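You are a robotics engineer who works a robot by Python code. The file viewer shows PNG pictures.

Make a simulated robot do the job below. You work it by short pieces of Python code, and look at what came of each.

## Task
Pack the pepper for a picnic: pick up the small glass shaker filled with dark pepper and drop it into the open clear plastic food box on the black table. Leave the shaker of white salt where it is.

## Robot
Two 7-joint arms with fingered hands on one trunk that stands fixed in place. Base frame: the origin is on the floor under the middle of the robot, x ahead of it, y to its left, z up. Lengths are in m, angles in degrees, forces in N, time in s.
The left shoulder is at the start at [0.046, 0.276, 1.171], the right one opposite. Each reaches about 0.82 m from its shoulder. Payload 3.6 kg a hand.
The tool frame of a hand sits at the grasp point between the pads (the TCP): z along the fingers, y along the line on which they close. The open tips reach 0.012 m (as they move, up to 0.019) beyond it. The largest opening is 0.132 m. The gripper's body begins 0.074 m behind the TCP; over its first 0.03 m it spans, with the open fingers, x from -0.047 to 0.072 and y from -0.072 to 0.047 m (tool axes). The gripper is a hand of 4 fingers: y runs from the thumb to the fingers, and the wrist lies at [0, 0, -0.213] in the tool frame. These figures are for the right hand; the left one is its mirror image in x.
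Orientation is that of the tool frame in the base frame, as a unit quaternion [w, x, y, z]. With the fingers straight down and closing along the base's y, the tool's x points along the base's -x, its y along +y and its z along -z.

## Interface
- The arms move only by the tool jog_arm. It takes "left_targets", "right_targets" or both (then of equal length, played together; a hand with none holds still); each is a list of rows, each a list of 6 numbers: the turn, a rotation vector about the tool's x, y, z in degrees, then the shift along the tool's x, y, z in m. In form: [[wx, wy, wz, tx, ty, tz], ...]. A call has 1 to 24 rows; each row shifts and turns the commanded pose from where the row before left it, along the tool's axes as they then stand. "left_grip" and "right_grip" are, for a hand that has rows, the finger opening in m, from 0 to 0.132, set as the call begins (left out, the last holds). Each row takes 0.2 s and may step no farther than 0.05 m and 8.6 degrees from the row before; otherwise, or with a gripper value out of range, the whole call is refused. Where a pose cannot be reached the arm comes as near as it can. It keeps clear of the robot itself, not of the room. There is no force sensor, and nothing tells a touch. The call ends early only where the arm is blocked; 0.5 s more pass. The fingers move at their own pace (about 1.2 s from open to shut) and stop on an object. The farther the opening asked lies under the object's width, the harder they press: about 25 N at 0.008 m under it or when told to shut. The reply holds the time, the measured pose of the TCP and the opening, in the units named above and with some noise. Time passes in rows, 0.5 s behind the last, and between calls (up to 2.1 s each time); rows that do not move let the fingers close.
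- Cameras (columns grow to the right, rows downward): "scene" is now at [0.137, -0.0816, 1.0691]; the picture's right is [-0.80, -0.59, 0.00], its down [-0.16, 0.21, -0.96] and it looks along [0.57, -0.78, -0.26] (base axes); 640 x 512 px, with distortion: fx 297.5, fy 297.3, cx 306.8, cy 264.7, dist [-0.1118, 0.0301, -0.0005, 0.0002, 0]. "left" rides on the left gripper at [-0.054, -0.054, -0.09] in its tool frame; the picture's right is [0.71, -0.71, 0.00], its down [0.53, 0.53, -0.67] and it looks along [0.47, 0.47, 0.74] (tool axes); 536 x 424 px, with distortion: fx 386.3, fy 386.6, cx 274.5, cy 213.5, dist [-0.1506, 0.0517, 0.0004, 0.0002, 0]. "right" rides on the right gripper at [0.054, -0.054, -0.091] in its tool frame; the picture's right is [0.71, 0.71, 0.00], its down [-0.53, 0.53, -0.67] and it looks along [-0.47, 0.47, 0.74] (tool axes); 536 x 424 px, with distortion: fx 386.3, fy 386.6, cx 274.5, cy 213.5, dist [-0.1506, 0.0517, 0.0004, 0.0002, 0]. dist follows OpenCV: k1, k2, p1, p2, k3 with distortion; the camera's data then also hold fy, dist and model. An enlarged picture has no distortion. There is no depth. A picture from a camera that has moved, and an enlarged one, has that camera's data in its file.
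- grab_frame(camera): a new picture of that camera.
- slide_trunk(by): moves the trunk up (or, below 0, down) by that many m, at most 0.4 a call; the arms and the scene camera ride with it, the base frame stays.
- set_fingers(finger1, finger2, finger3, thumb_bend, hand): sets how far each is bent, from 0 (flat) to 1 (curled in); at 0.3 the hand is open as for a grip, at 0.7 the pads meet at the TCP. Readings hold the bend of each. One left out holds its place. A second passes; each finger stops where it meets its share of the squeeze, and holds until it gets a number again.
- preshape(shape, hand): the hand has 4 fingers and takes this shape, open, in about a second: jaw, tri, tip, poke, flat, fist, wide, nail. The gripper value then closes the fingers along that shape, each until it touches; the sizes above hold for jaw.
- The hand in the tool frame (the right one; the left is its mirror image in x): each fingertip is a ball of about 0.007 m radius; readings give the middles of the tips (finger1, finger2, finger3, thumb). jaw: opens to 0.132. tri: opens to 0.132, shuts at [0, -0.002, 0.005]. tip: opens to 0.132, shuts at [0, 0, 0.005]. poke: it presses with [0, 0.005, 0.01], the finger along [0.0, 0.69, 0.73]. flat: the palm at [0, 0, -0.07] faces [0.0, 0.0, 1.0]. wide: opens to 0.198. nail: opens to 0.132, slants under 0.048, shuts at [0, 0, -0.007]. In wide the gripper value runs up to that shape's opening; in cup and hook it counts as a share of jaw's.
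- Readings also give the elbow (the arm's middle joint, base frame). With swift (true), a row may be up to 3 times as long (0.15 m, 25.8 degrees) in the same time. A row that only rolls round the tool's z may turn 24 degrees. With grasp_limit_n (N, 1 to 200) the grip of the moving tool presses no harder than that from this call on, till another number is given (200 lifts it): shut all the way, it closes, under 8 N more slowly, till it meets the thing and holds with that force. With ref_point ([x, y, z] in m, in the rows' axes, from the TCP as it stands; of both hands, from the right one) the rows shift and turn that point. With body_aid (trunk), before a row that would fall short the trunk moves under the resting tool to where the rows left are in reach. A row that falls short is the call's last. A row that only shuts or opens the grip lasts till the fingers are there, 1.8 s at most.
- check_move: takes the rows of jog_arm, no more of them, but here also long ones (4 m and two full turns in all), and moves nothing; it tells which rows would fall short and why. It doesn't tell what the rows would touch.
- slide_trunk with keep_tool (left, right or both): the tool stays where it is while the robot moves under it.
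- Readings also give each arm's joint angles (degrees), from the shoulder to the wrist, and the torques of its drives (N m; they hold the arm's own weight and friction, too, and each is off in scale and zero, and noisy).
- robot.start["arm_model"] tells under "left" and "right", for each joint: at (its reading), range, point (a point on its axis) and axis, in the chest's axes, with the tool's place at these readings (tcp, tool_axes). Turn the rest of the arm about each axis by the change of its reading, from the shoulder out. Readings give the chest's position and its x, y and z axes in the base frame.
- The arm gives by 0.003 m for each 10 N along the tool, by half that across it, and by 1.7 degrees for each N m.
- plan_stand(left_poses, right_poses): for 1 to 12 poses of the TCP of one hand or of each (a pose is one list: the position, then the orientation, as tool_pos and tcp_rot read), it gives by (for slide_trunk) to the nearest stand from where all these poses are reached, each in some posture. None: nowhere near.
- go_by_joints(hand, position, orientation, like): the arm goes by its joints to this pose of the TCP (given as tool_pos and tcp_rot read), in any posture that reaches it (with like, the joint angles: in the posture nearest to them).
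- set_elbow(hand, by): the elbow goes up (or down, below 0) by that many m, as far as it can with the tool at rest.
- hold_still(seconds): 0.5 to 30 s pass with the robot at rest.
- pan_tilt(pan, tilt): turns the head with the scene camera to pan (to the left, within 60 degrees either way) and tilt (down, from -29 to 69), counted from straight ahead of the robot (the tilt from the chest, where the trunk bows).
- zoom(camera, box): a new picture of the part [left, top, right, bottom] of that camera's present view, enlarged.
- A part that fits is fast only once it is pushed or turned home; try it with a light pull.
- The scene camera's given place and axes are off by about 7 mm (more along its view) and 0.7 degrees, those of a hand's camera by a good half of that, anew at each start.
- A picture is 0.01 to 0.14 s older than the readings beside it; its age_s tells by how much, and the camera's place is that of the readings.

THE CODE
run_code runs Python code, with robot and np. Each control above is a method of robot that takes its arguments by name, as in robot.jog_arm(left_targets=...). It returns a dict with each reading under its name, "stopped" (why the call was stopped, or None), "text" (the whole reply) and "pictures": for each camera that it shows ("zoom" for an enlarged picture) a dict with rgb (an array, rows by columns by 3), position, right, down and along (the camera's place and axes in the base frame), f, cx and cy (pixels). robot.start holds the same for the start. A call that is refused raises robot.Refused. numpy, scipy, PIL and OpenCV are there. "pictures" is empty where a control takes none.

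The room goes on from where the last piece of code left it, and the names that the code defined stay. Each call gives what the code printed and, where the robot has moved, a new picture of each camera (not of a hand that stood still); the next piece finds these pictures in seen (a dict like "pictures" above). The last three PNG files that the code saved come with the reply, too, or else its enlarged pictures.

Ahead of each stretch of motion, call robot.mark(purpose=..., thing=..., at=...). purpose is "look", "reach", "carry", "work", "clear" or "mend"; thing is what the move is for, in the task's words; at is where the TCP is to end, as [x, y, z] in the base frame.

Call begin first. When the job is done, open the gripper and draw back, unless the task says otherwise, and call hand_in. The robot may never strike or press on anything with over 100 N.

Request:
begin()

```text
The code runs in /workdir/runs/start0.
t: 0.0
left_tool_pos: [0.4161, -0.0431, 1.0442]
left_tcp_rot: [0.0, 0.0, 1.0, 0.0]
left_gripper_width: 0.132
left_shape: jaw
left_bend: [0.3, 0.3, 0.3, 0.3]
left_fingertips: [[-0.0729, 0.0003, 0.0055], [0.0007, 0.0735, 0.0041], [0.0728, -0.0002, 0.0054], [0.0004, -0.0734, 0.0048]]
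left_joint angles: [100.6, 18.4, -67.6, 80.3, -82.1, 96.5, -6.8]
left_joint torques: [10.82, 5.61, 5.64, 0.81, 0.03, -0.16, -0.02]
left_elbow: [0.353, 0.2344, 1.2214]
right_tool_pos: [0.3187, -0.3636, 1.0275]
right_tcp_rot: [0.0, 0.001, 1.0, 0.0]
right_gripper_width: 0.1317
right_shape: jaw
right_bend: [0.3, 0.3, 0.3, 0.3]
right_fingertips: [[0.0718, -0.0005, 0.0053], [0.0006, 0.072, 0.0053], [-0.0722, -0.0003, 0.005], [-0.0005, -0.0734, 0.0049]]
right_joint angles: [39.7, 84.7, -16.0, 130.7, -77.3, 105.6, 146.4]
right_joint torques: [5.46, 8.57, 2.67, -1.01, -0.04, -0.01, -0.1]
right_elbow: [0.1402, -0.5763, 1.158]
trunk travel left (down, up): [-0.425, 0.251]
chest position: [0.0069, -0.0005, 1.1485]
chest axes: [[0.9996, 0.0002, -0.0294], [-0.0002, 1.0, 0.0001], [0.0294, -0.0001, 0.9996]]
head pan, tilt: [-53.6, 15.2]
at 0 s; pictures: scene, right, left
```

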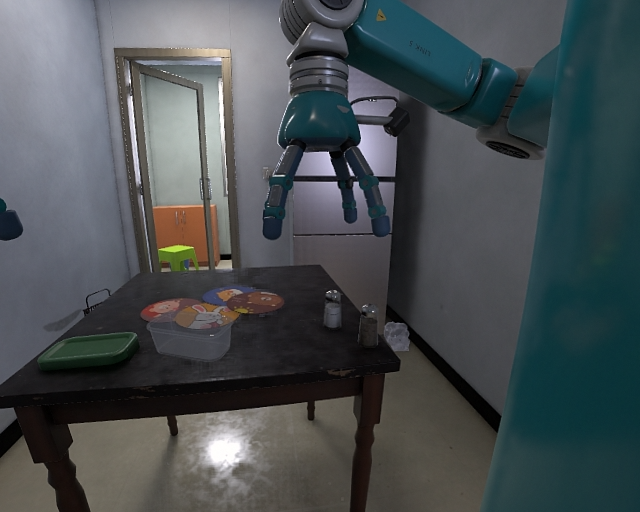

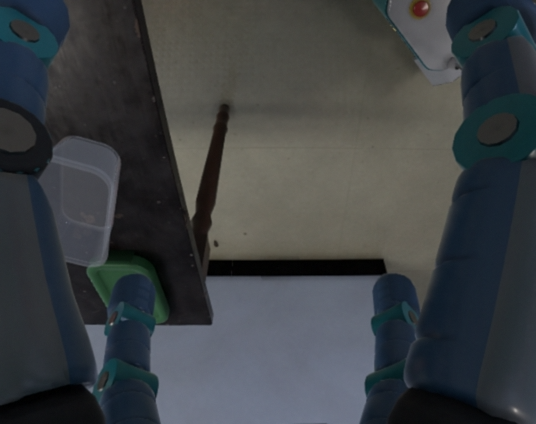

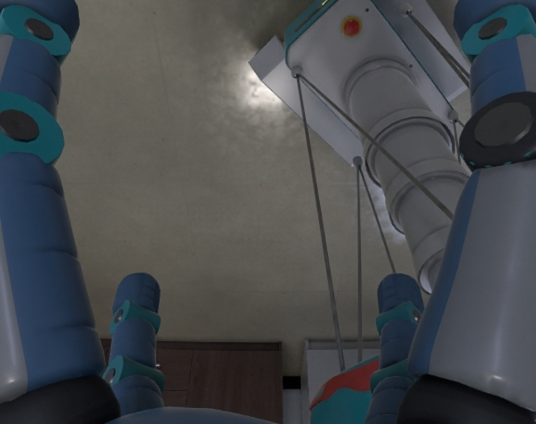

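```python
import json
s=robot.start
print(s.keys())
for k,p in s['pictures'].items():
    print(k,{a:(b if a!='rgb' else b.shape) for a,b in p.items()})
print(s['arm_model'])
z1=robot.zoom(camera='scene',box=[300,270,420,366])
z2=robot.zoom(camera='scene',box=[130,270,290,398])
for z in (z1,z2):
    print({a:(b if a!='rgb' else b.shape) for a,b in z['pictures']['zoom'].items()})
```

```text
dict_keys(['stopped', 'text', 't', 'left_tool_pos', 'left_tcp_rot', 'left_gripper_width', 'left_shape', 'left_bend', 'left_fingertips', 'left_joint angles', 'left_joint torques', 'left_elbow', 'right_tool_pos', 'right_tcp_rot', 'right_gripper_width', 'right_shape', 'right_bend', 'right_fingertips', 'right_joint angles', 'right_joint torques', 'right_elbow', 'trunk travel left (down, up)', 'chest position', 'chest axes', 'head pan, tilt', 'pictures', 'arm_model'])
scene {'position': array([ 0.137 , -0.0816,  1.0691]), 'right': array([-8.045e-01, -5.939e-01,  6.000e-04]), 'down': array([-0.1562,  0.2106, -0.965 ]), 'along': array([ 0.573 , -0.7765, -0.2622]), 'f': 297.5, 'cx': 306.8, 'cy': 264.7, 'fy': 297.3, 'dist': array([-0.1118,  0.0301, -0.0005,  0.0002,  0.    ]), 'model': 'radial', 'age_s': 0.022, 'rgb': (512, 640, 3)}
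right {'position': array([ 0.2633, -0.4177,  1.1173]), 'right': array([-0.7078,  0.7064, -0.0012]), 'down': array([0.5251, 0.5274, 0.668 ]), 'along': array([ 0.4725,  0.4722, -0.7442]), 'f': 386.3, 'cx': 274.5, 'cy': 213.5, 'fy': 386.6, 'dist': array([-0.1506,  0.0517,  0.0004,  0.0002,  0.    ]), 'model': 'radial', 'age_s': 0.047, 'rgb': (424, 536, 3)}
left {'position': array([ 0.4705, -0.0985,  1.1349]), 'right': array([-0.7066, -0.7076,  0.0018]), 'down': array([-0.5253,  0.5263,  0.6686]), 'along': array([-0.474 ,  0.4715, -0.7436]), 'f': 386.3, 'cx': 274.5, 'cy': 213.5, 'fy': 386.6, 'dist': array([-0.1506,  0.0517,  0.0004,  0.0002,  0.    ]), 'model': 'radial', 'age_s': 0.051, 'rgb': (424, 536, 3)}
{'left': {'at': [100.57, 18.38, -67.61, 80.33, -82.13, 96.54, -6.8], 'range': [[-66.0, 170.0], [-23.0, 147.0], [-147.0, 147.0], [2.0, 144.0], [-164.0, 164.0], [-115.0, 115.0], [-172.0, 172.0]], 'point': [[0.019, 0.2146, 0.0015], [0.0388, 0.2756, 0.0242], [0.1307, 0.2724, 0.0413], [0.3439, 0.2359, 0.0836], [0.3829, 0.1489, 0.0992], [0.4054, -0.0443, 0.1222], [0.407, -0.0443, 0.0672]], 'axis': [[0.0002, -0.9554, -0.2955], [-0.1843, -0.2904, 0.939], [-0.9827, 0.0344, -0.1822], [0.1782, -0.0957, -0.9793], [-0.1146, 0.9865, -0.1173], [0.9925, 0.1188, 0.0292], [-0.0295, 0.0, 0.9996]], 'slides': [False, False, False, False, False, False, False], 'tcp': [0.4116, -0.0443, -0.0906], 'tool_axes': [[-0.9996, -0.0004, -0.0295], [-0.0004, 1.0, 0.0], [0.0295, 0.0, -0.9996]]}, 'right': {'at': [39.68, 84.75, -16.0, 130.72, -77.29, 105.6, 146.39], 'range': [[-66.0, 170.0], [-23.0, 147.0], [-147.0, 147.0], [2.0, 144.0], [-164.0, 164.0], [-115.0, 115.0], [-172.0, 172.0]], 'point': [[0.019, -0.2145, 0.0015], [0.0319, -0.2812, 0.0059], [0.0547, -0.3719, 0.0053], [0.1342, -0.5772, 0.0144], [0.2051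, -0.5204, 0.0475], [0.3079, -0.3633, 0.1031], [0.3095, -0.3633, 0.0481]], 'axis': [[-0.0002, -0.9553, 0.2956], [-0.7691, -0.1887, -0.6106], [0.2438, -0.9698, -0.0073], [-0.3559, -0.0964, 0.9295], [0.5248, 0.8024, 0.2842], [-0.8326, 0.5533, -0.0247], [0.0294, -0.0003, -0.9996]], 'slides': [False, False, False, False, False, False, False], 'tcp': [0.3142, -0.3634, -0.1097], 'tool_axes': [[-0.9996, -0.0004, -0.0294], [-0.0004, 1.0, -0.0003], [0.0294, -0.0003, -0.9996]]}}
{'position': array([ 0.137 , -0.0816,  1.0691]), 'right': array([-8.045e-01, -5.939e-01,  6.000e-04]), 'down': array([-0.1562,  0.2106, -0.965 ]), 'along': array([ 0.573 , -0.7765, -0.2622]), 'f': 1535.4, 'cx': 36.8, 'cy': -27.2, 'age_s': 0.022, 'rgb': (512, 640, 3)}
{'position': array([ 0.137 , -0.0816,  1.0691]), 'right': array([-8.045e-01, -5.939e-01,  6.000e-04]), 'down': array([-0.1562,  0.2106, -0.965 ]), 'along': array([ 0.573 , -0.7765, -0.2622]), 'f': 1113.0, 'cx': 702.8, 'cy': -19.3, 'age_s': 0.022, 'rgb': (512, 640, 3)}
at 0 s; pictures: 002_zoom.png, 003_zoom.png
```

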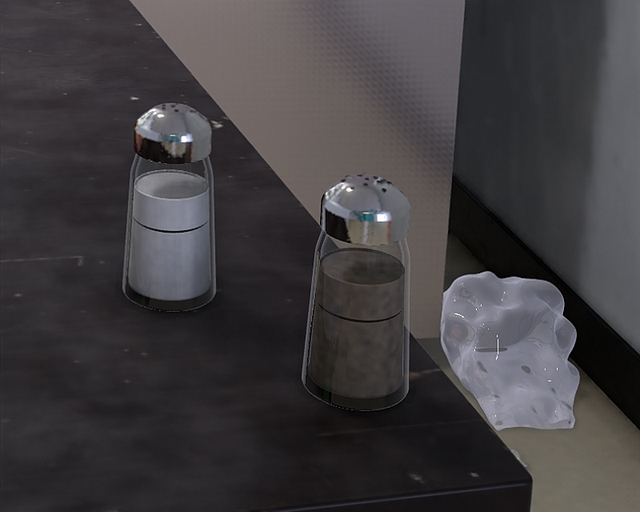

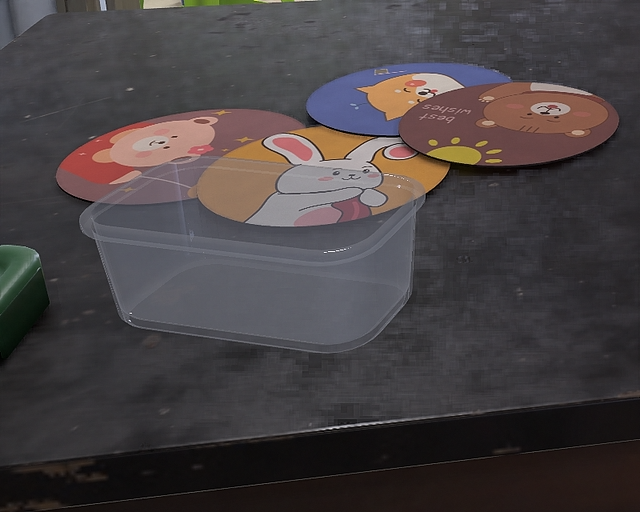

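```python
z3=robot.zoom(camera='right',box=[30,120,230,340])
z4=robot.zoom(camera='scene',box=[0,310,160,438])
for z in (z3,z4):
    print({a:(b if a!='rgb' else b.shape) for a,b in z['pictures']['zoom'].items()})
```

```text
{'position': array([ 0.2633, -0.4177,  1.1173]), 'right': array([-0.7078,  0.7064, -0.0012]), 'down': array([0.5251, 0.5274, 0.668 ]), 'along': array([ 0.4725,  0.4722, -0.7442]), 'f': 689.5, 'cx': 542.6, 'cy': 178.4, 'age_s': 0.047, 'rgb': (421, 536, 3)}
{'position': array([ 0.137 , -0.0816,  1.0691]), 'right': array([-8.045e-01, -5.939e-01,  6.000e-04]), 'down': array([-0.1562,  0.2106, -0.965 ]), 'along': array([ 0.573 , -0.7765, -0.2622]), 'f': 994.5, 'cx': 1145.8, 'cy': -146.5, 'age_s': 0.022, 'rgb': (512, 640, 3)}
at 0 s; pictures: 004_zoom.png, 005_zoom.png
```

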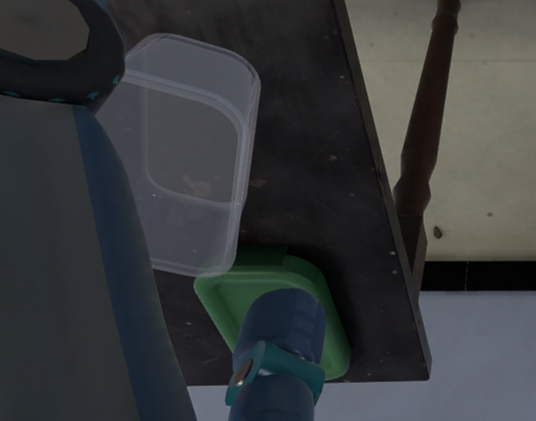

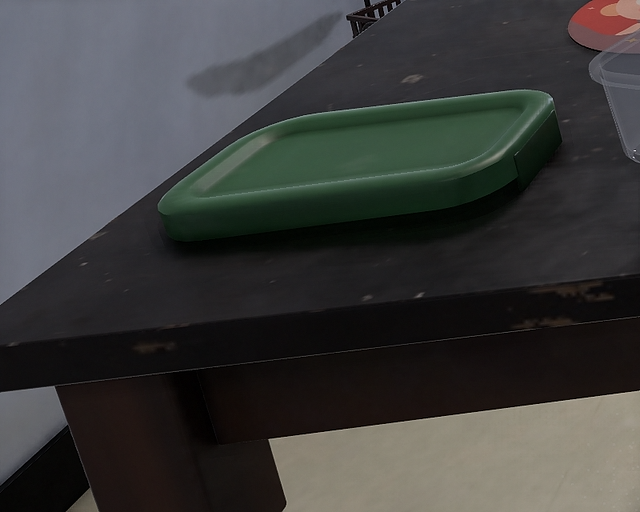

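```python
import cv2
from PIL import Image
def ray(p,u,v):
    if 'dist' in p and p.get('dist') is not None:
        K=np.array([[p['f'],0,p['cx']],[0,p.get('fy',p['f']),p['cy']],[0,0,1.]])
        x,y=cv2.undistortPointsIter(np.array([[[u,v]]],float),K,np.array(p['dist'],float),None,None,(3,100,1e-9))[0,0] if hasattr(cv2,'undistortPointsIter') else cv2.undistortPoints(np.array([[[u,v]]],float),K,np.array(p['dist'],float))[0,0]
    else:
        x=(u-p['cx'])/p['f']; y=(v-p['cy'])/p['f']
    d=x*p['right']+y*p['down']+p['along']
    return np.array(p['position']),d/np.linalg.norm(d)
def onz(p,u,v,z):
    o,d=ray(p,u,v); return o+d*(z-o[2])/d[2]
def proj(p,X):
    X=np.atleast_2d(X)-p['position']
    c=np.stack([X@p['right'],X@p['down'],X@p['along']],1)
    x=c[:,0]/c[:,2];y=c[:,1]/c[:,2]
    if 'dist' in p:
        k1,k2,p1,p2,k3=p['dist'];r2=x*x+y*y;g=1+k1*r2+k2*r2**2+k3*r2**3
        x,y=x*g+2*p1*x*y+p2*(r2+2*x*x),y*g+p1*(r2+2*y*y)+2*p2*x*y
    return np.stack([p['cx']+p['f']*x,p['cy']+p.get('fy',p['f'])*y],1)
def tri(*rs):
    A=np.zeros((3,3));b=np.zeros(3)
    for o,d in rs:
        M=np.eye(3)-np.outer(d,d);A+=M;b+=M@o
    X=np.linalg.solve(A,b)
    return X,[np.linalg.norm(np.cross(X-o,d)) for o,d in rs]
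Z1,Z2,Z3,Z4=[z['pictures']['zoom'] for z in (z1,z2,z3,z4)]
np.set_printoptions(precision=4,suppress=True)
for h in (0.70,0.72,0.74,0.76,0.78,0.80):
    print(h)
    print(' scene front',onz(Z4,0,346,h)[:2],onz(Z4,640,273,h)[:2],onz(Z2,0,466,h)[:2],onz(Z2,640,397,h)[:2],onz(Z1,531,482,h)[:2])
    print(' right front',onz(Z3,424,379,h)[:2],onz(Z3,330,0,h)[:2])
    print(' scene left',onz(Z4,0,304,h)[:2],onz(Z4,350,42,h)[:2],' right left',onz(Z3,200,386,h)[:2])
for nm,Z in (('a',Z3),('b',Z4)):
    im=(np.clip((Z['rgb']/255.)**0.55,0,1)*255).astype(np.uint8)
    Image.fromarray(im).resize((im.shape[1]*2,im.shape[0]*2),Image.LANCZOS).save(f'{nm}.png')
```

```text
0.7
 scene front [ 0.8458 -0.0756] [ 0.6421 -0.2942] [ 0.6841 -0.2489] [ 0.4687 -0.475 ] [ 0.3033 -0.6509]
 right front [ 0.8304 -0.035 ] [ 0.5159 -0.364 ]
 scene left [ 0.8905 -0.0799] [ 1.1204 -0.2981]  right left [ 1.0189 -0.2023]
0.72
 scene front [ 0.8074 -0.0759] [ 0.6147 -0.2827] [ 0.6545 -0.2398] [ 0.4507 -0.4537] [ 0.2943 -0.6201]
 right front [ 0.8033 -0.0533] [ 0.5038 -0.3666]
 scene left [ 0.8497 -0.08  ] [ 1.0671 -0.2864]  right left [ 0.9827 -0.2126]
0.74
 scene front [ 0.769  -0.0762] [ 0.5874 -0.2711] [ 0.6248 -0.2307] [ 0.4327 -0.4324] [ 0.2853 -0.5892]
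 right front [ 0.7761 -0.0716] [ 0.4917 -0.3692]
 scene left [ 0.8089 -0.0801] [ 1.0138 -0.2746]  right left [ 0.9465 -0.223 ]
0.76
 scene front [ 0.7306 -0.0766] [ 0.56   -0.2596] [ 0.5952 -0.2217] [ 0.4147 -0.4111] [ 0.2763 -0.5584]
 right front [ 0.7489 -0.09  ] [ 0.4796 -0.3717]
 scene left [ 0.768  -0.0802] [ 0.9605 -0.2629]  right left [ 0.9103 -0.2333]
0.78
 scene front [ 0.6922 -0.0769] [ 0.5326 -0.2481] [ 0.5655 -0.2126] [ 0.3968 -0.3897] [ 0.2673 -0.5275]
 right front [ 0.7217 -0.1083] [ 0.4675 -0.3743]
 scene left [ 0.7272 -0.0803] [ 0.9072 -0.2512]  right left [ 0.8741 -0.2436]
0.8
 scene front [ 0.6538 -0.0772] [ 0.5053 -0.2366] [ 0.5359 -0.2035] [ 0.3788 -0.3684] [ 0.2583 -0.4967]
 right front [ 0.6945 -0.1267] [ 0.4554 -0.3769]
 scene left [ 0.6864 -0.0804] [ 0.8539 -0.2394]  right left [ 0.8379 -0.2539]
at 0 s; pictures: a.png, b.png
```

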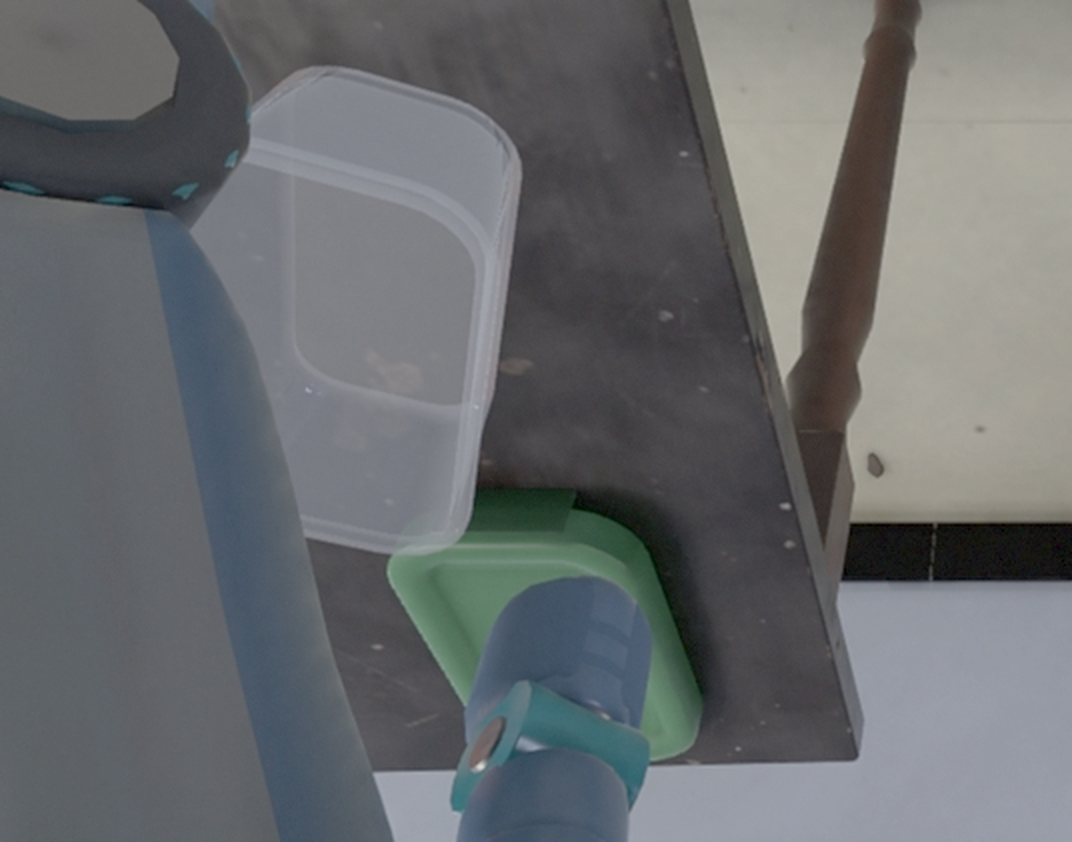

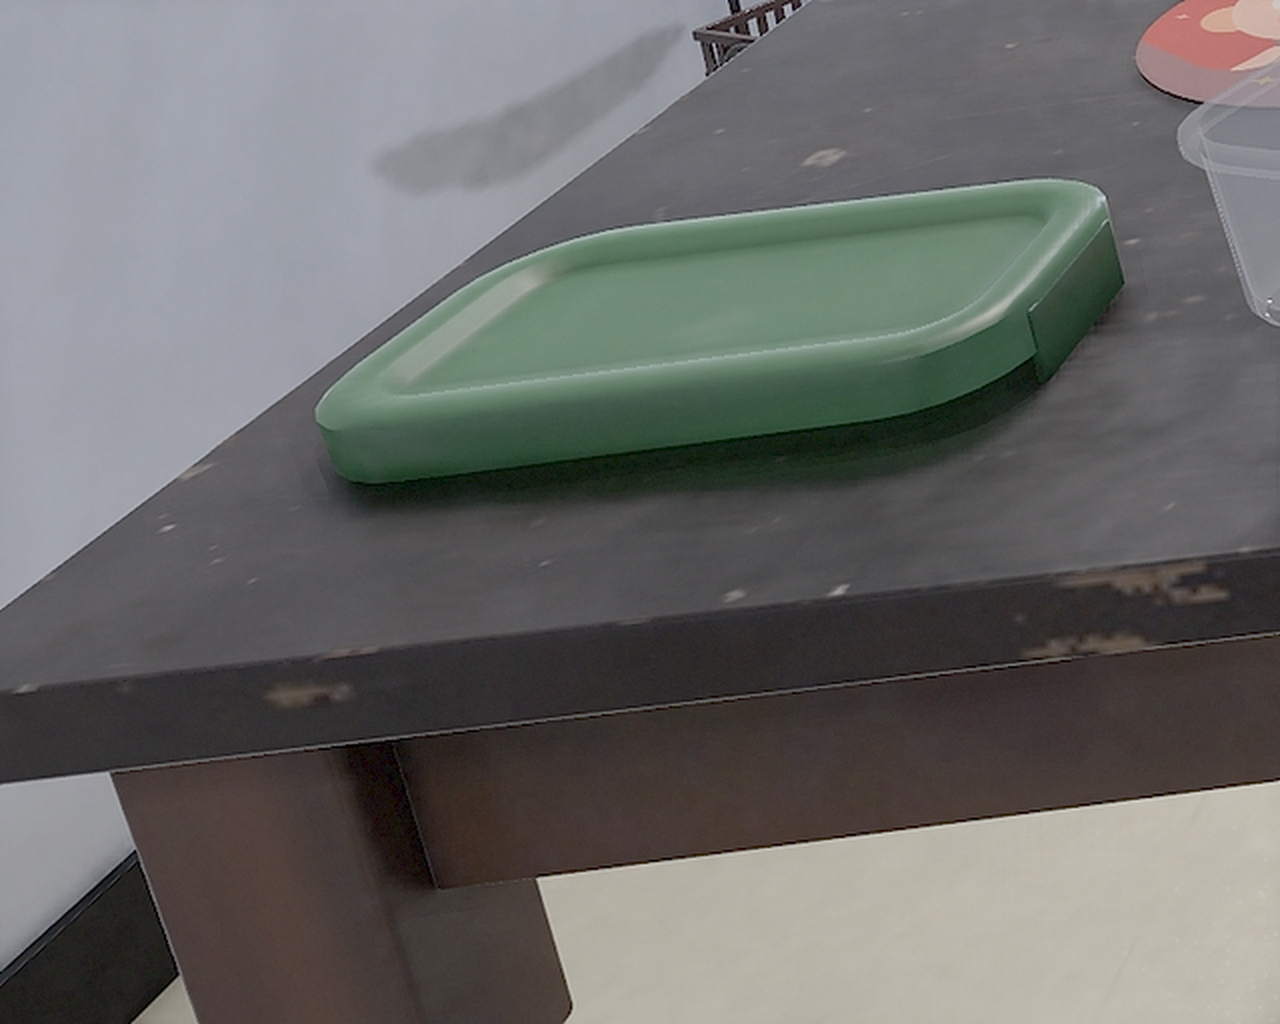

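```python
for a,b in (((734,596),(790,545)),((840,590),(785,506)),((1043,380),(576,490)),((167,527),(738,748))):
    print(tri(ray(Z4,a[0]/2,a[1]/2),ray(Z3,b[0]/2,b[1]/2)))
print(tri(ray(Z2,151,341),ray(Z3,514/2,366/2)))
h=0.743
# pepper: bottom front (356,410), sides 303..409 at v~385 ; top (366,176)
for nm,(l,r,vs,fr,top) in dict(pepper=(303,409,383,(356,410),(366,180)),salt=(123,216,290,(169,311),(174,106))).items():
    L=onz(Z1,l,vs-4,h);R=onz(Z1,r,vs+4,h);F=onz(Z1,*fr,h);C=(L+R)/2
    o,d=ray(Z1,*top);t=np.linalg.norm((C-o)[:2])/np.linalg.norm(d[:2])
    print(nm,L,R,F,C,np.linalg.norm(L-R),np.linalg.norm(C-F),o+t*d)
for nm,Z in (('a',Z1),('b',Z2)):
    im=(np.clip((Z['rgb']/255.)**0.6,0,1)*255).astype(np.uint8)
    Image.fromarray(im).resize((im.shape[1]*2,im.shape[0]*2),Image.LANCZOS).save(f'{nm}.png')
```

```text
(array([ 0.6734, -0.1859,  0.7368]), [np.float64(0.0034059888304512147), np.float64(0.003405988830451086)])
(array([ 0.6557, -0.202 ,  0.7364]), [np.float64(0.003663383855334363), np.float64(0.0036633838553342037)])
(array([ 0.7077, -0.2686,  0.7372]), [np.float64(0.0037019187967960833), np.float64(0.0037019187967962525)])
(array([ 0.8169, -0.1101,  0.7372]), [np.float64(0.003278306936431129), np.float64(0.0032783069364311014)])
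(array([ 0.6654, -0.3212,  0.7354]), [np.float64(0.0035753352934642622), np.float64(0.0035753352934642106)])
pepper [ 0.3842 -0.6008  0.743 ] [ 0.3467 -0.6207  0.743 ] [ 0.3564 -0.5918  0.743 ] [ 0.3654 -0.6108  0.743 ] 0.04251330284237349 0.02094992631658404 [ 0.3662 -0.6104  0.8321]
salt [ 0.4894 -0.6264  0.743 ] [ 0.4507 -0.6451  0.743 ] [ 0.4594 -0.6183  0.743 ] [ 0.4701 -0.6357  0.743 ] 0.04287719947864399 0.020459897899500097 [ 0.47   -0.6358  0.8329]
at 0 s; pictures: a.png, b.png
```

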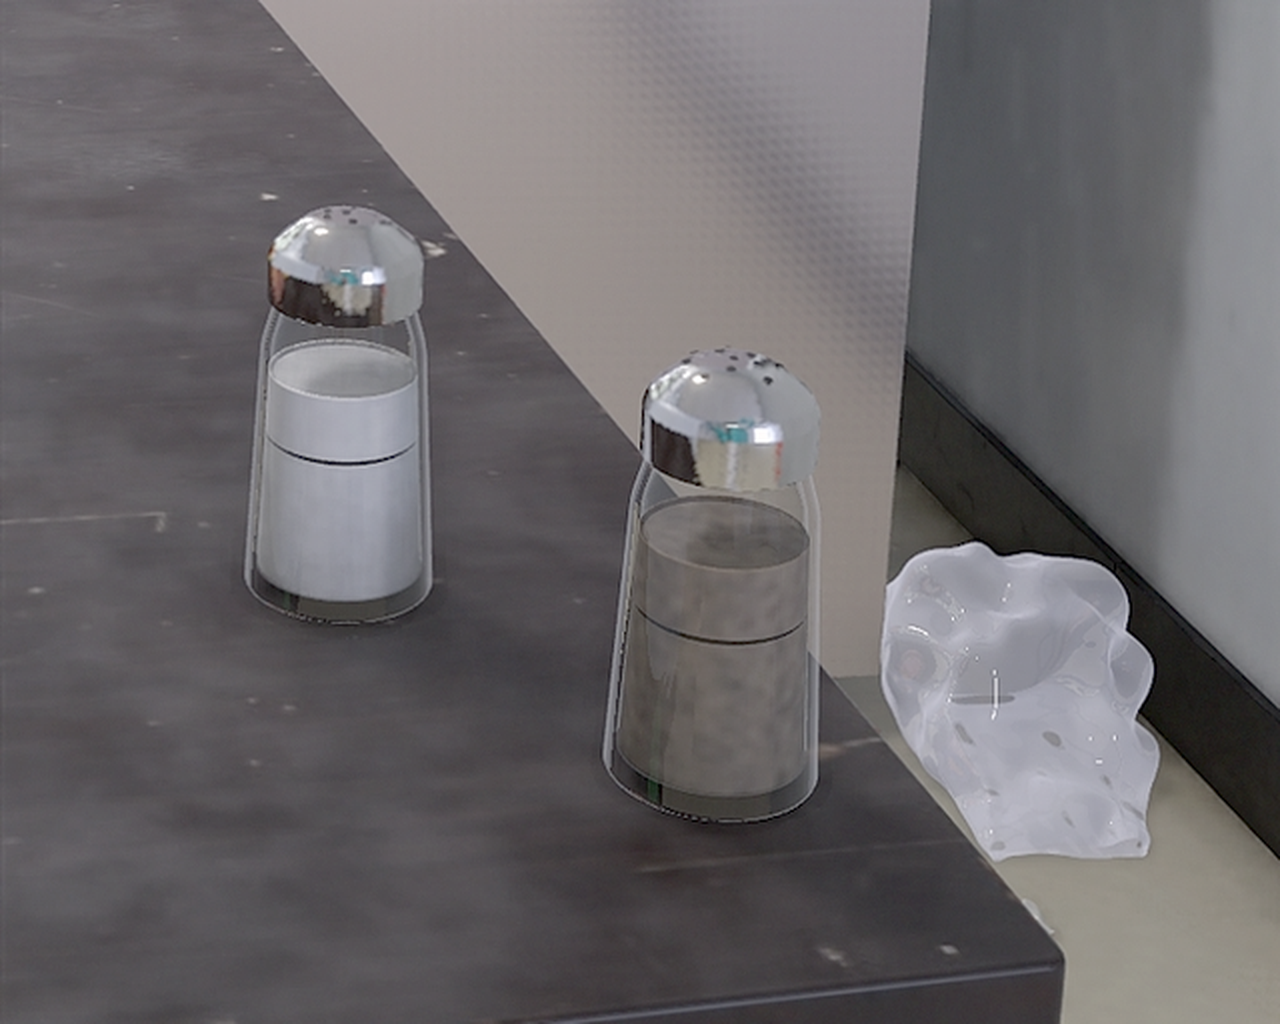

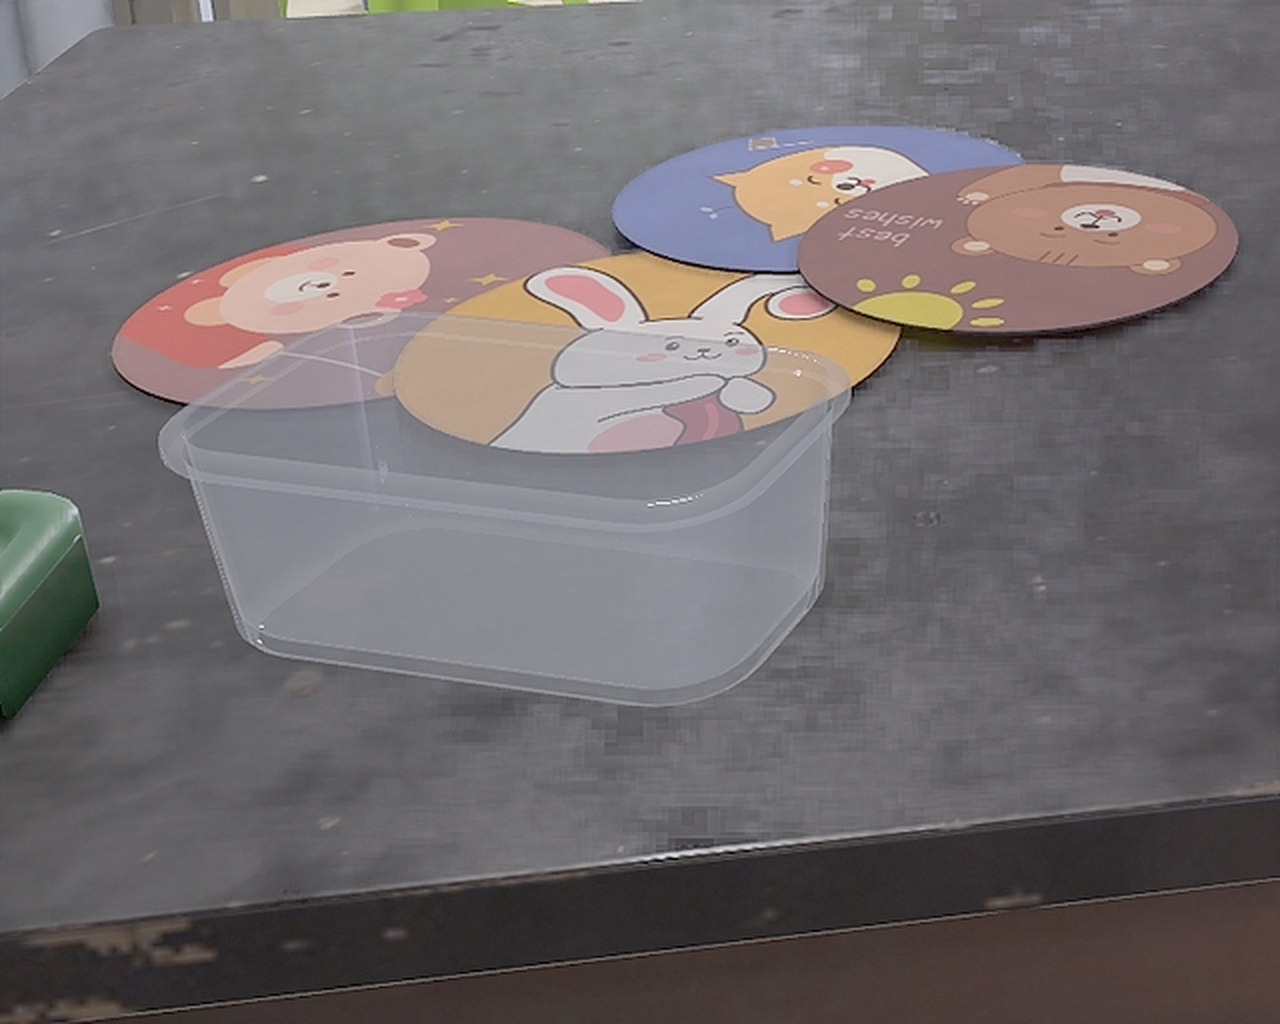

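```python
h=0.737
print('bottom scene');
for uv in ((245,640),(280,658),(640,707),(720,692),(815,595),(400,525)): print(uv,onz(Z2,uv[0]/2,uv[1]/2,h))
print('bottom right')
for uv in ((300,75),(340,66),(470,102),(520,165),(292,330),(340,382),(460,408),(490,400)): print(uv,onz(Z3,uv[0]/2,uv[1]/2,h))
for hr in (0.79,0.80,0.81):
    print('rim',hr)
    print([onz(Z2,uv[0]/2,uv[1]/2,hr)[:2] for uv in ((160,440),(220,465),(640,510),(735,490),(850,390),(780,346),(400,312),(340,322),(190,405))])
    print([onz(Z3,uv[0]/2,uv[1]/2,hr)[:2] for uv in ((250,143),(430,190),(497,260),(470,515),(410,553),(305,538))])
```

```text
bottom scene
(245, 640) [ 0.7006 -0.3218  0.737 ]
(280, 658) [ 0.6847 -0.323   0.737 ]
(640, 707) [ 0.5892 -0.3661  0.737 ]
(720, 692) [ 0.5783 -0.3824  0.737 ]
(815, 595) [ 0.5958 -0.4273  0.737 ]
(400, 525) [ 0.7247 -0.3797  0.737 ]
bottom right
(300, 75) [ 0.5953 -0.434   0.737 ]
(340, 66) [ 0.5833 -0.4266  0.737 ]
(470, 102) [ 0.5665 -0.3916  0.737 ]
(520, 165) [ 0.5768 -0.368   0.737 ]
(292, 330) [ 0.7004 -0.3897  0.737 ]
(340, 382) [ 0.7129 -0.3656  0.737 ]
(460, 408) [ 0.6933 -0.327   0.737 ]
(490, 400) [ 0.6813 -0.321   0.737 ]
rim 0.79
[array([ 0.7246, -0.3185]), array([ 0.6978, -0.3211]), array([ 0.5896, -0.3719]), array([ 0.5789, -0.3925]), array([ 0.6002, -0.4476]), array([ 0.6392, -0.4544]), array([ 0.751 , -0.4015]), array([ 0.7586, -0.3869]), array([ 0.7391, -0.3333])]
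[array([ 0.5801, -0.4322]), array([ 0.5592, -0.3888]), array([ 0.5686, -0.3623]), array([ 0.6796, -0.3109]), array([ 0.7143, -0.3161]), array([ 0.7335, -0.3469])]
rim 0.8
[array([ 0.7036, -0.31  ]), array([ 0.6777, -0.3125]), array([ 0.5734, -0.3615]), array([ 0.5631, -0.3814]), array([ 0.5836, -0.4345]), array([ 0.6212, -0.4411]), array([ 0.729, -0.39 ]), array([ 0.7364, -0.3759]), array([ 0.7175, -0.3243])]
[array([ 0.5704, -0.4317]), array([ 0.5501, -0.3897]), array([ 0.5593, -0.364 ]), array([ 0.6669, -0.3142]), array([ 0.7006, -0.3192]), array([ 0.7191, -0.3491])]
rim 0.81
[array([ 0.6825, -0.3015]), array([ 0.6576, -0.3039]), array([ 0.5572, -0.3511]), array([ 0.5472, -0.3702]), array([ 0.567 , -0.4214]), array([ 0.6032, -0.4277]), array([ 0.707 , -0.3786]), array([ 0.7141, -0.365 ]), array([ 0.696 , -0.3153])]
[array([ 0.5607, -0.4313]), array([ 0.5411, -0.3906]), array([ 0.55  , -0.3657]), array([ 0.6542, -0.3175]), array([ 0.6868, -0.3223]), array([ 0.7047, -0.3512])]
at 0 s; pictures: none, as the robot has not moved
```

```python
from scipy.spatial.transform import Rotation as Rot, Slerp
def q2R(q): return Rot.from_quat([q[1],q[2],q[3],q[0]])
def R2q(R):
    q=R.as_quat(); return [float(q[3]),float(q[0]),float(q[1]),float(q[2])]
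Rdown=q2R([0,0,1,0])
def Rz(a): return Rot.from_euler('z',a,degrees=True)
def lean(az,t):
    # fingers point outward along azimuth az by t degrees
    ax=np.array([np.sin(np.radians(az)),-np.cos(np.radians(az)),0]); return Rot.from_rotvec(ax*np.radians(t))
print(lean(0,20).apply([0,0,-1]))
PEP=np.array([0.369,-0.620,0.79]);BOX=np.array([0.645,-0.378,0.795])
for t in (0,10,15,20,25):
    Rp=lean(-45,t)*Rz(-45)*Rdown; Rb=Rz(24)*Rp
    poses=[list(map(float,PEP))+R2q(Rp),list(map(float,PEP+[0,0,.1]))+R2q(Rp),list(map(float,BOX+[0,0,.1]))+R2q(Rb),list(map(float,BOX))+R2q(Rb)]
    print(t,robot.plan_stand(right_poses=poses)['text'])
```

```text
[ 0.342   0.     -0.9397]
0 by: None
10 by: -0.2
15 by: -0.2
20 by: -0.2
25 by: -0.2
at 0 s; pictures: scene
```

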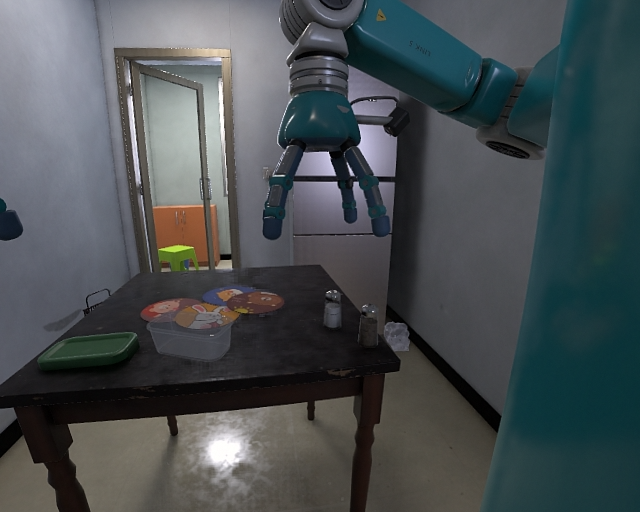

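```python
def rows_from(p0,R0,poses):
    out=[];p=np.array(p0,float);R=R0
    for p1,R1 in poses:
        w=(R.inv()*R1).as_rotvec(degrees=True); t=R.inv().apply(np.array(p1)-p)
        out.append([float(x) for x in (*w,*t)]);p=np.array(p1,float);R=R1
    return out
p0=np.array(s['right_tool_pos']);R0=q2R(s['right_tcp_rot'])
for t in (0,10,15,20,25):
  for yaw,dy in ((0,0),(-45,24),(0,24)):
    Rp=lean(-45,t)*Rz(yaw)*Rdown; Rb=Rz(dy)*Rp
    rows=rows_from(p0,R0,[(PEP+[0,0,.12],Rp),(PEP,Rp),(PEP+[0,0,.1],Rp),(BOX+[0,0,.1],Rb),(BOX,Rb)])
    r=robot.check_move(right_targets=rows)
    print(t,yaw,dy,r['text'])
```

```text
0 0 0 right hand would fall short: row 4, 5 (row 4: the arm is stretched; short by 0.011 m and 0.0 degrees; the last pose is in reach with the trunk moved by -0.1 m; with body_aid the robot looks for a place from which the rows are in reach)
right fingertips at the last pose, as now bent (base frame): [[0.572, -0.377, 0.791], [0.644, -0.305, 0.791], [0.716, -0.377, 0.791], [0.644, -0.45, 0.791]]
0 -45 24 right hand would fall short: row 4, 5 (row 4: the arm is stretched; short by 0.011 m and 1.0 degrees; the last pose is in reach with the trunk moved by -0.1 m; with body_aid the robot looks for a place from which the rows are in reach)
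right fingertips at the last pose, as now bent (base frame): [[0.577, -0.351, 0.791], [0.67, -0.31, 0.791], [0.711, -0.403, 0.791], [0.618, -0.445, 0.791]]
0 0 24 right hand would fall short: row 4, 5 (row 4: the arm is stretched; short by 0.011 m and 1.0 degrees; the last pose is in reach with the trunk moved by -0.1 m; with body_aid the robot looks for a place from which the rows are in reach)
right fingertips at the last pose, as now bent (base frame): [[0.578, -0.407, 0.791], [0.615, -0.311, 0.791], [0.71, -0.348, 0.791], [0.674, -0.444, 0.791]]
10 0 0 every row is in reach
right fingertips at the last pose, as now bent (base frame): [[0.573, -0.379, 0.782], [0.645, -0.306, 0.782], [0.716, -0.377, 0.8], [0.644, -0.45, 0.8]]
10 -45 24 every row is in reach
right fingertips at the last pose, as now bent (base frame): [[0.579, -0.352, 0.778], [0.671, -0.31, 0.791], [0.711, -0.403, 0.803], [0.619, -0.446, 0.791]]
10 0 24 every row is in reach
right fingertips at the last pose, as now bent (base frame): [[0.58, -0.407, 0.782], [0.616, -0.312, 0.782], [0.71, -0.348, 0.8], [0.674, -0.444, 0.8]]
15 0 0 every row is in reach
right fingertips at the last pose, as now bent (base frame): [[0.574, -0.379, 0.778], [0.646, -0.307, 0.778], [0.716, -0.377, 0.804], [0.644, -0.45, 0.804]]
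15 -45 24 every row is in reach
right fingertips at the last pose, as now bent (base frame): [[0.58, -0.353, 0.772], [0.671, -0.31, 0.791], [0.71, -0.402, 0.81], [0.619, -0.446, 0.791]]
15 0 24 every row is in reach
right fingertips at the last pose, as now bent (base frame): [[0.581, -0.408, 0.778], [0.617, -0.312, 0.778], [0.709, -0.347, 0.804], [0.673, -0.444, 0.804]]
20 0 0 every row is in reach
right fingertips at the last pose, as now bent (base frame): [[0.576, -0.381, 0.774], [0.647, -0.309, 0.774], [0.715, -0.376, 0.809], [0.643, -0.449, 0.809]]
20 -45 24 every row is in reach
right fingertips at the last pose, as now bent (base frame): [[0.582, -0.354, 0.767], [0.671, -0.31, 0.791], [0.709, -0.402, 0.816], [0.62, -0.446, 0.791]]
20 0 24 every row is in reach
right fingertips at the last pose, as now bent (base frame): [[0.583, -0.408, 0.774], [0.619, -0.313, 0.774], [0.709, -0.347, 0.809], [0.673, -0.443, 0.809]]
25 0 0 every row is in reach
right fingertips at the last pose, as now bent (base frame): [[0.577, -0.382, 0.77], [0.649, -0.31, 0.77], [0.714, -0.375, 0.813], [0.642, -0.448, 0.813]]
25 -45 24 every row is in reach
right fingertips at the last pose, as now bent (base frame): [[0.585, -0.355, 0.761], [0.672, -0.311, 0.791], [0.707, -0.401, 0.822], [0.62, -0.446, 0.791]]
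25 0 24 every row is in reach
right fingertips at the last pose, as now bent (base frame): [[0.585, -0.409, 0.77], [0.621, -0.314, 0.77], [0.707, -0.347, 0.813], [0.671, -0.443, 0.813]]
at 0 s; pictures: scene
```

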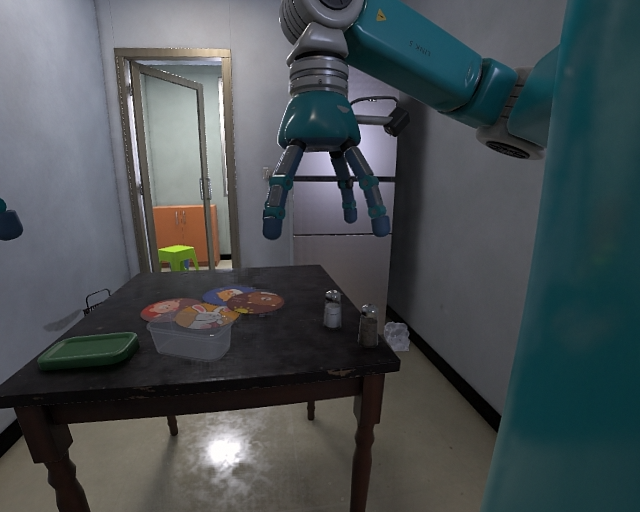

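```python
def bez(P,u):
    P=[np.array(x,float) for x in P]
    while len(P)>1: P=[a*(1-u)+b*u for a,b in zip(P[:-1],P[1:])]
    return P[0]
def path(P,Ra,Rb,n,rot=(0,1),ease=0.7):
    us=np.linspace(0,1,400);pts=np.array([bez(P,u) for u in us])
    L=np.r_[0,np.cumsum(np.linalg.norm(np.diff(pts,axis=0),axis=1))];L/=L[-1]
    sl=Slerp([0,1],Rot.concatenate([Ra,Rb]));out=[]
    for i in range(1,n+1):
        t=i/n;e=ease*(3*t*t-2*t**3)+(1-ease)*t
        out.append((bez(P,np.interp(e,L,us)),sl(float(np.clip((e-rot[0])/(rot[1]-rot[0]),0,1)))))
    return out
def show(r):
    for k in ('t','stopped','right_tool_pos','right_tcp_rot','right_gripper_width','right_bend','right_fingertips','right_joint angles','right_joint torques','right_elbow','chest position'): print(k,r.get(k))
RP=lean(-45,10)*Rz(-45)*Rdown
HOV=np.array([0.369,-0.620,0.895])
ps=path([p0,[0.36,-0.58,1.0],HOV],R0,RP,11)
rows=rows_from(p0,R0,ps)
print(np.abs(np.linalg.norm(np.array(rows)[:,3:],axis=1)).max(),np.linalg.norm(np.array(rows)[:,:3],axis=1).max())
c=robot.check_move(right_targets=rows);print(c['text'])
if 'every row' in c['text']:
    robot.mark(purpose='reach',thing='pepper shaker',at=[0.369,-0.620,0.79])
    r=robot.jog_arm(right_targets=rows,right_grip=0.095);show(r)
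    cp,cR=ps[-1]
```

```text
0.03752159190941065 5.624739367671122
every row is in reach
right fingertips at the last pose, as now bent (base frame): [[0.319, -0.571, 0.879], [0.42, -0.569, 0.891], [0.419, -0.671, 0.904], [0.318, -0.672, 0.891]]
t 3.3
stopped None
right_tool_pos [0.3694, -0.6194, 0.8982]
right_tcp_rot [0.081, 0.379, 0.921, -0.033]
right_gripper_width 0.0956
right_bend [0.41, 0.41, 0.41, 0.41]
right_fingertips [[0.0544, -0.0002, 0.0044], [-0.0002, 0.0536, 0.0056], [-0.0537, 0.0, 0.0049], [0.0006, -0.0532, 0.0051]]
right_joint angles [7.3, 99.7, -21.7, 96.9, -90.2, 66.4, 143.0]
right_joint torques [4.05, 13.78, 3.25, -1.05, -0.1, -0.05, -0.14]
right_elbow [0.0655, -0.5922, 1.1894]
chest position [0.0072, -0.0009, 1.1458]
at 3 s; pictures: scene, right
```

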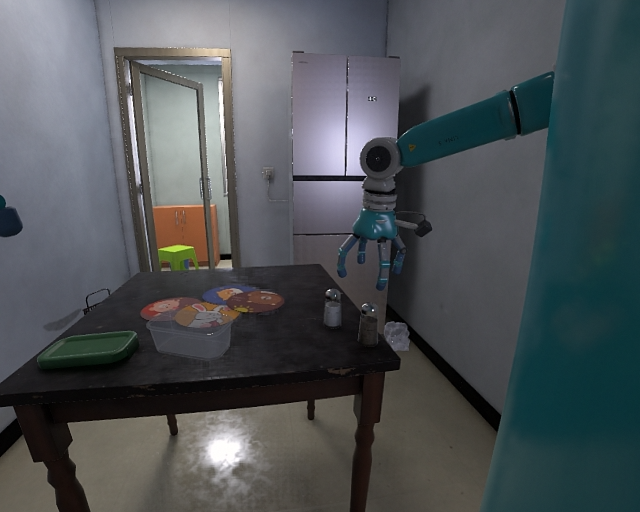

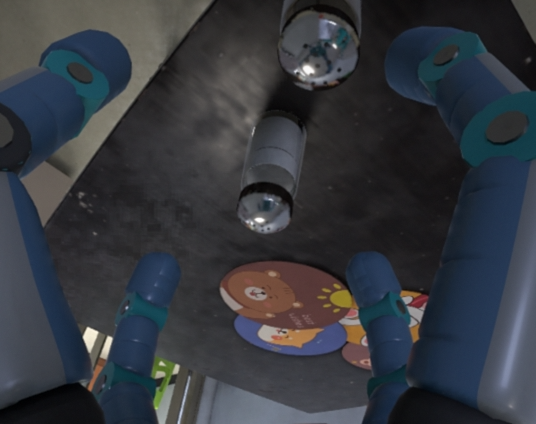

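```python
H1=seen['right'];S1=seen['scene']
za=robot.zoom(camera='right',box=[250,0,390,110])['pictures']['zoom']
zb=robot.zoom(camera='scene',box=[310,250,435,350])['pictures']['zoom']
zc=robot.zoom(camera='right',box=[190,100,360,240])['pictures']['zoom']
print(H1['position'],S1['position'])
print(proj(H1,[[0.369,-0.620,0.827],[0.476,-0.646,0.827],[0.476,-0.646,0.737]]))
Rr=q2R(r['right_tcp_rot']);tips=Rr.apply(r['right_fingertips'])+r['right_tool_pos']
print(tips,proj(zb,tips),proj(H1,tips))
```

```text
[ 0.2809 -0.608   0.976 ] [ 0.1369 -0.0815  1.0661]
[[289.1441  85.8927]
 [244.5068 233.0779]
 [264.0334 144.342 ]]
[[ 0.3318 -0.5824  0.8844]
 [ 0.408  -0.5821  0.8928]
 [ 0.4076 -0.6572  0.9027]
 [ 0.3322 -0.6574  0.893 ]] [[362.7489 181.2405]
 [182.2642 123.8763]
 [268.0502  61.5326]
 [435.5861 112.1621]] [[416.7714  84.8253]
 [367.4281 273.0406]
 [171.9082 274.4266]
 [125.1315  86.1719]]
at 3 s; pictures: 031_zoom.png, 032_zoom.png, 033_zoom.png
```

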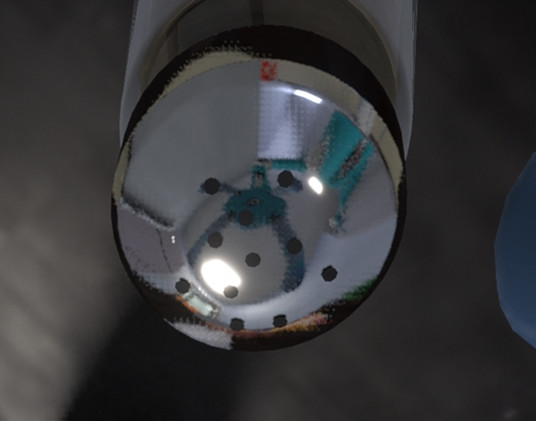

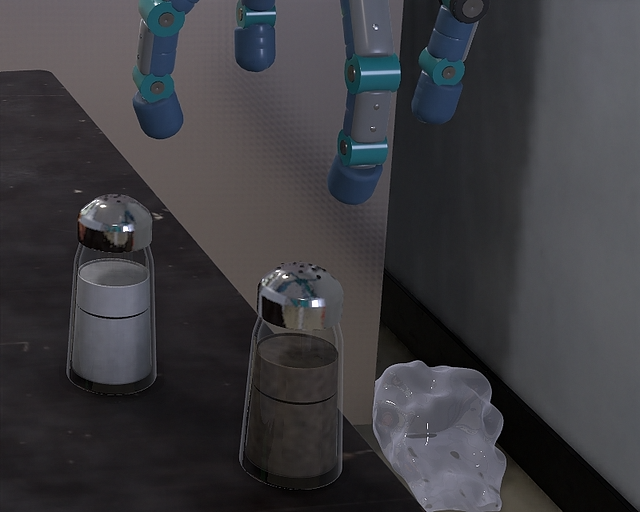

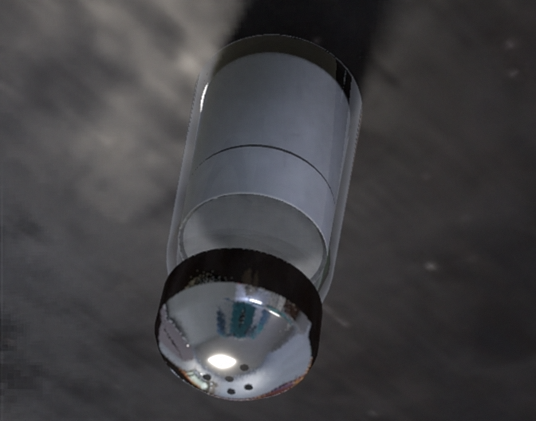

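```python
print('raw pepper',tri(ray(za,253,260),ray(zb,303,266)))
print('raw salt',tri(ray(zc,230,379),ray(zb,117,197)))
def shifted(p,d): 
    q=dict(p);q['position']=p['position']+d;return q
dH=0.0025*H1['right']
print('cor pepper',tri(ray(shifted(za,dH),253,260),ray(zb,303+12,266+2)))
print('cor salt',tri(ray(shifted(zc,dH),230,379),ray(zb,117+12,197+2)))
# cap size -> distance
for Z,w,cu,cv_ in ((za,(111,406),258,200),(zc,(155,322),238,325)):
    a=ray(Z,w[0],cv_)[1];b=ray(Z,w[1],cv_)[1];ang=np.arccos(a@b);print(ang)
for Z,w,v in ((zb,(258,343),300),(zb,(78,153),225)):
    a=ray(Z,w[0],v)[1];b=ray(Z,w[1],v)[1];ang=np.arccos(a@b);print(ang)
im=(np.clip((H1['rgb']/255.)**0.6,0,1)*255).astype(np.uint8)
im=cv2.resize(im,None,fx=2,fy=2,interpolation=cv2.INTER_CUBIC)
for t in tips:
    u=proj(H1,t)[0];d=(t-H1['position'])@H1['along']
    cv2.circle(im,(int(u[0]*2),int(u[1]*2)),int(2*386*0.007/d),(255,0,0),1)
Image.fromarray(im).save('a.png')
```

```text
raw pepper (array([ 0.3603, -0.6077,  0.8326]), [np.float64(0.004110269485335646), np.float64(0.004110269485335756)])
raw salt (array([ 0.4663, -0.6338,  0.8314]), [np.float64(0.0030736427641011384), np.float64(0.0030736427641010434)])
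cor pepper (array([ 0.3565, -0.6057,  0.8348]), [np.float64(0.0017952139991669939), np.float64(0.0017952139991669377)])
cor salt (array([ 0.4592, -0.6305,  0.8346]), [np.float64(0.0012846866314938298), np.float64(0.001284686631493808)])
0.19920538239210092
0.14588003522379517
0.05442975850884714
0.05010623479856232
at 3 s; pictures: a.png
```

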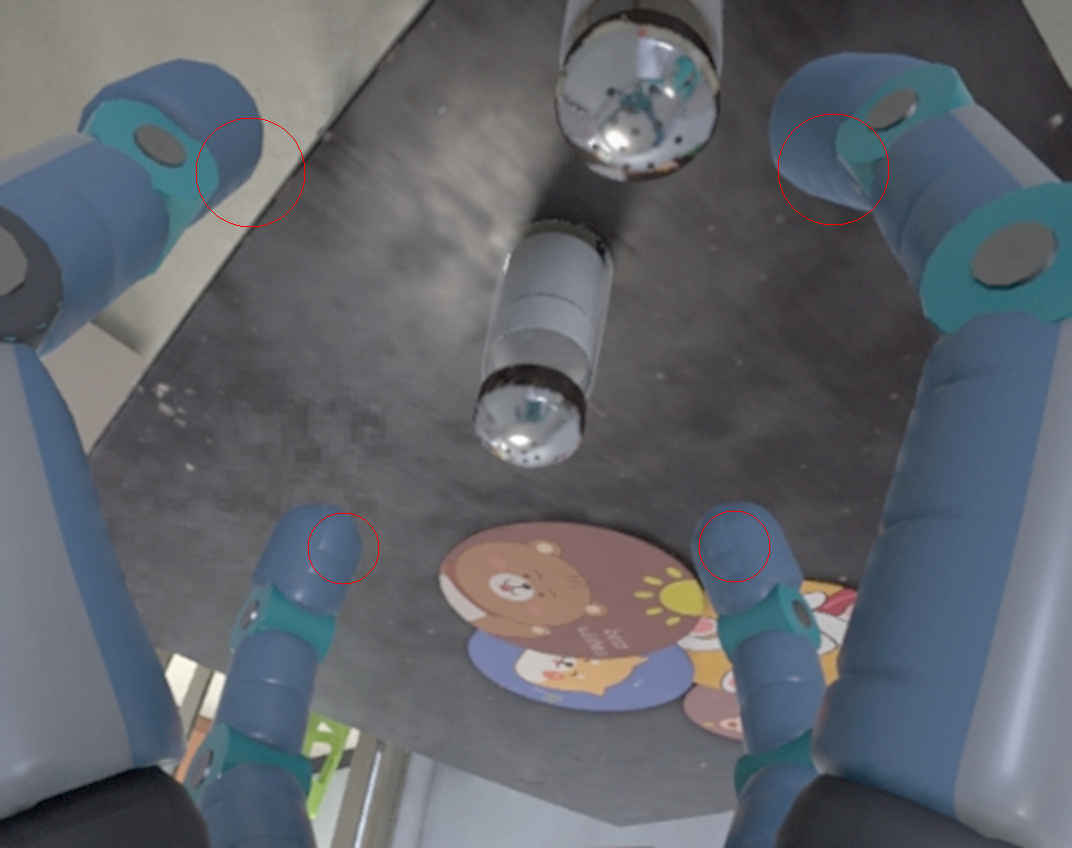

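```python
pm=np.array(r['right_tool_pos'])
G=np.array([0.358,-0.6055,0.793])
ps=path([pm,[0.357,-0.604,0.875],[0.357,-0.6045,0.85],G],RP,RP,7)
rows=rows_from(pm,RP,ps)
robot.mark(purpose='reach',thing='pepper shaker',at=[float(x) for x in G])
r=robot.jog_arm(right_targets=rows);show(r)
zb2=robot.zoom(camera='scene',box=[310,260,435,360])['pictures']['zoom']
```

```text
t 5.0
stopped None
right_tool_pos [0.3577, -0.6072, 0.7917]
right_tcp_rot [0.08, 0.379, 0.921, -0.032]
right_gripper_width 0.0956
right_bend [0.41, 0.41, 0.41, 0.41]
right_fingertips [[0.0544, -0.0002, 0.0044], [-0.0002, 0.0536, 0.0056], [-0.0537, 0.0, 0.0049], [0.0006, -0.0532, 0.0051]]
right_joint angles [6.1, 87.9, -28.5, 95.4, -103.8, 60.2, 147.6]
right_joint torques [4.04, 13.73, 3.0, 0.03, -0.19, -0.03, -0.05]
right_elbow [0.0671, -0.5929, 1.1212]
chest position [0.0073, -0.001, 1.1458]
at 5 s; pictures: scene, right, 035_zoom.png
```

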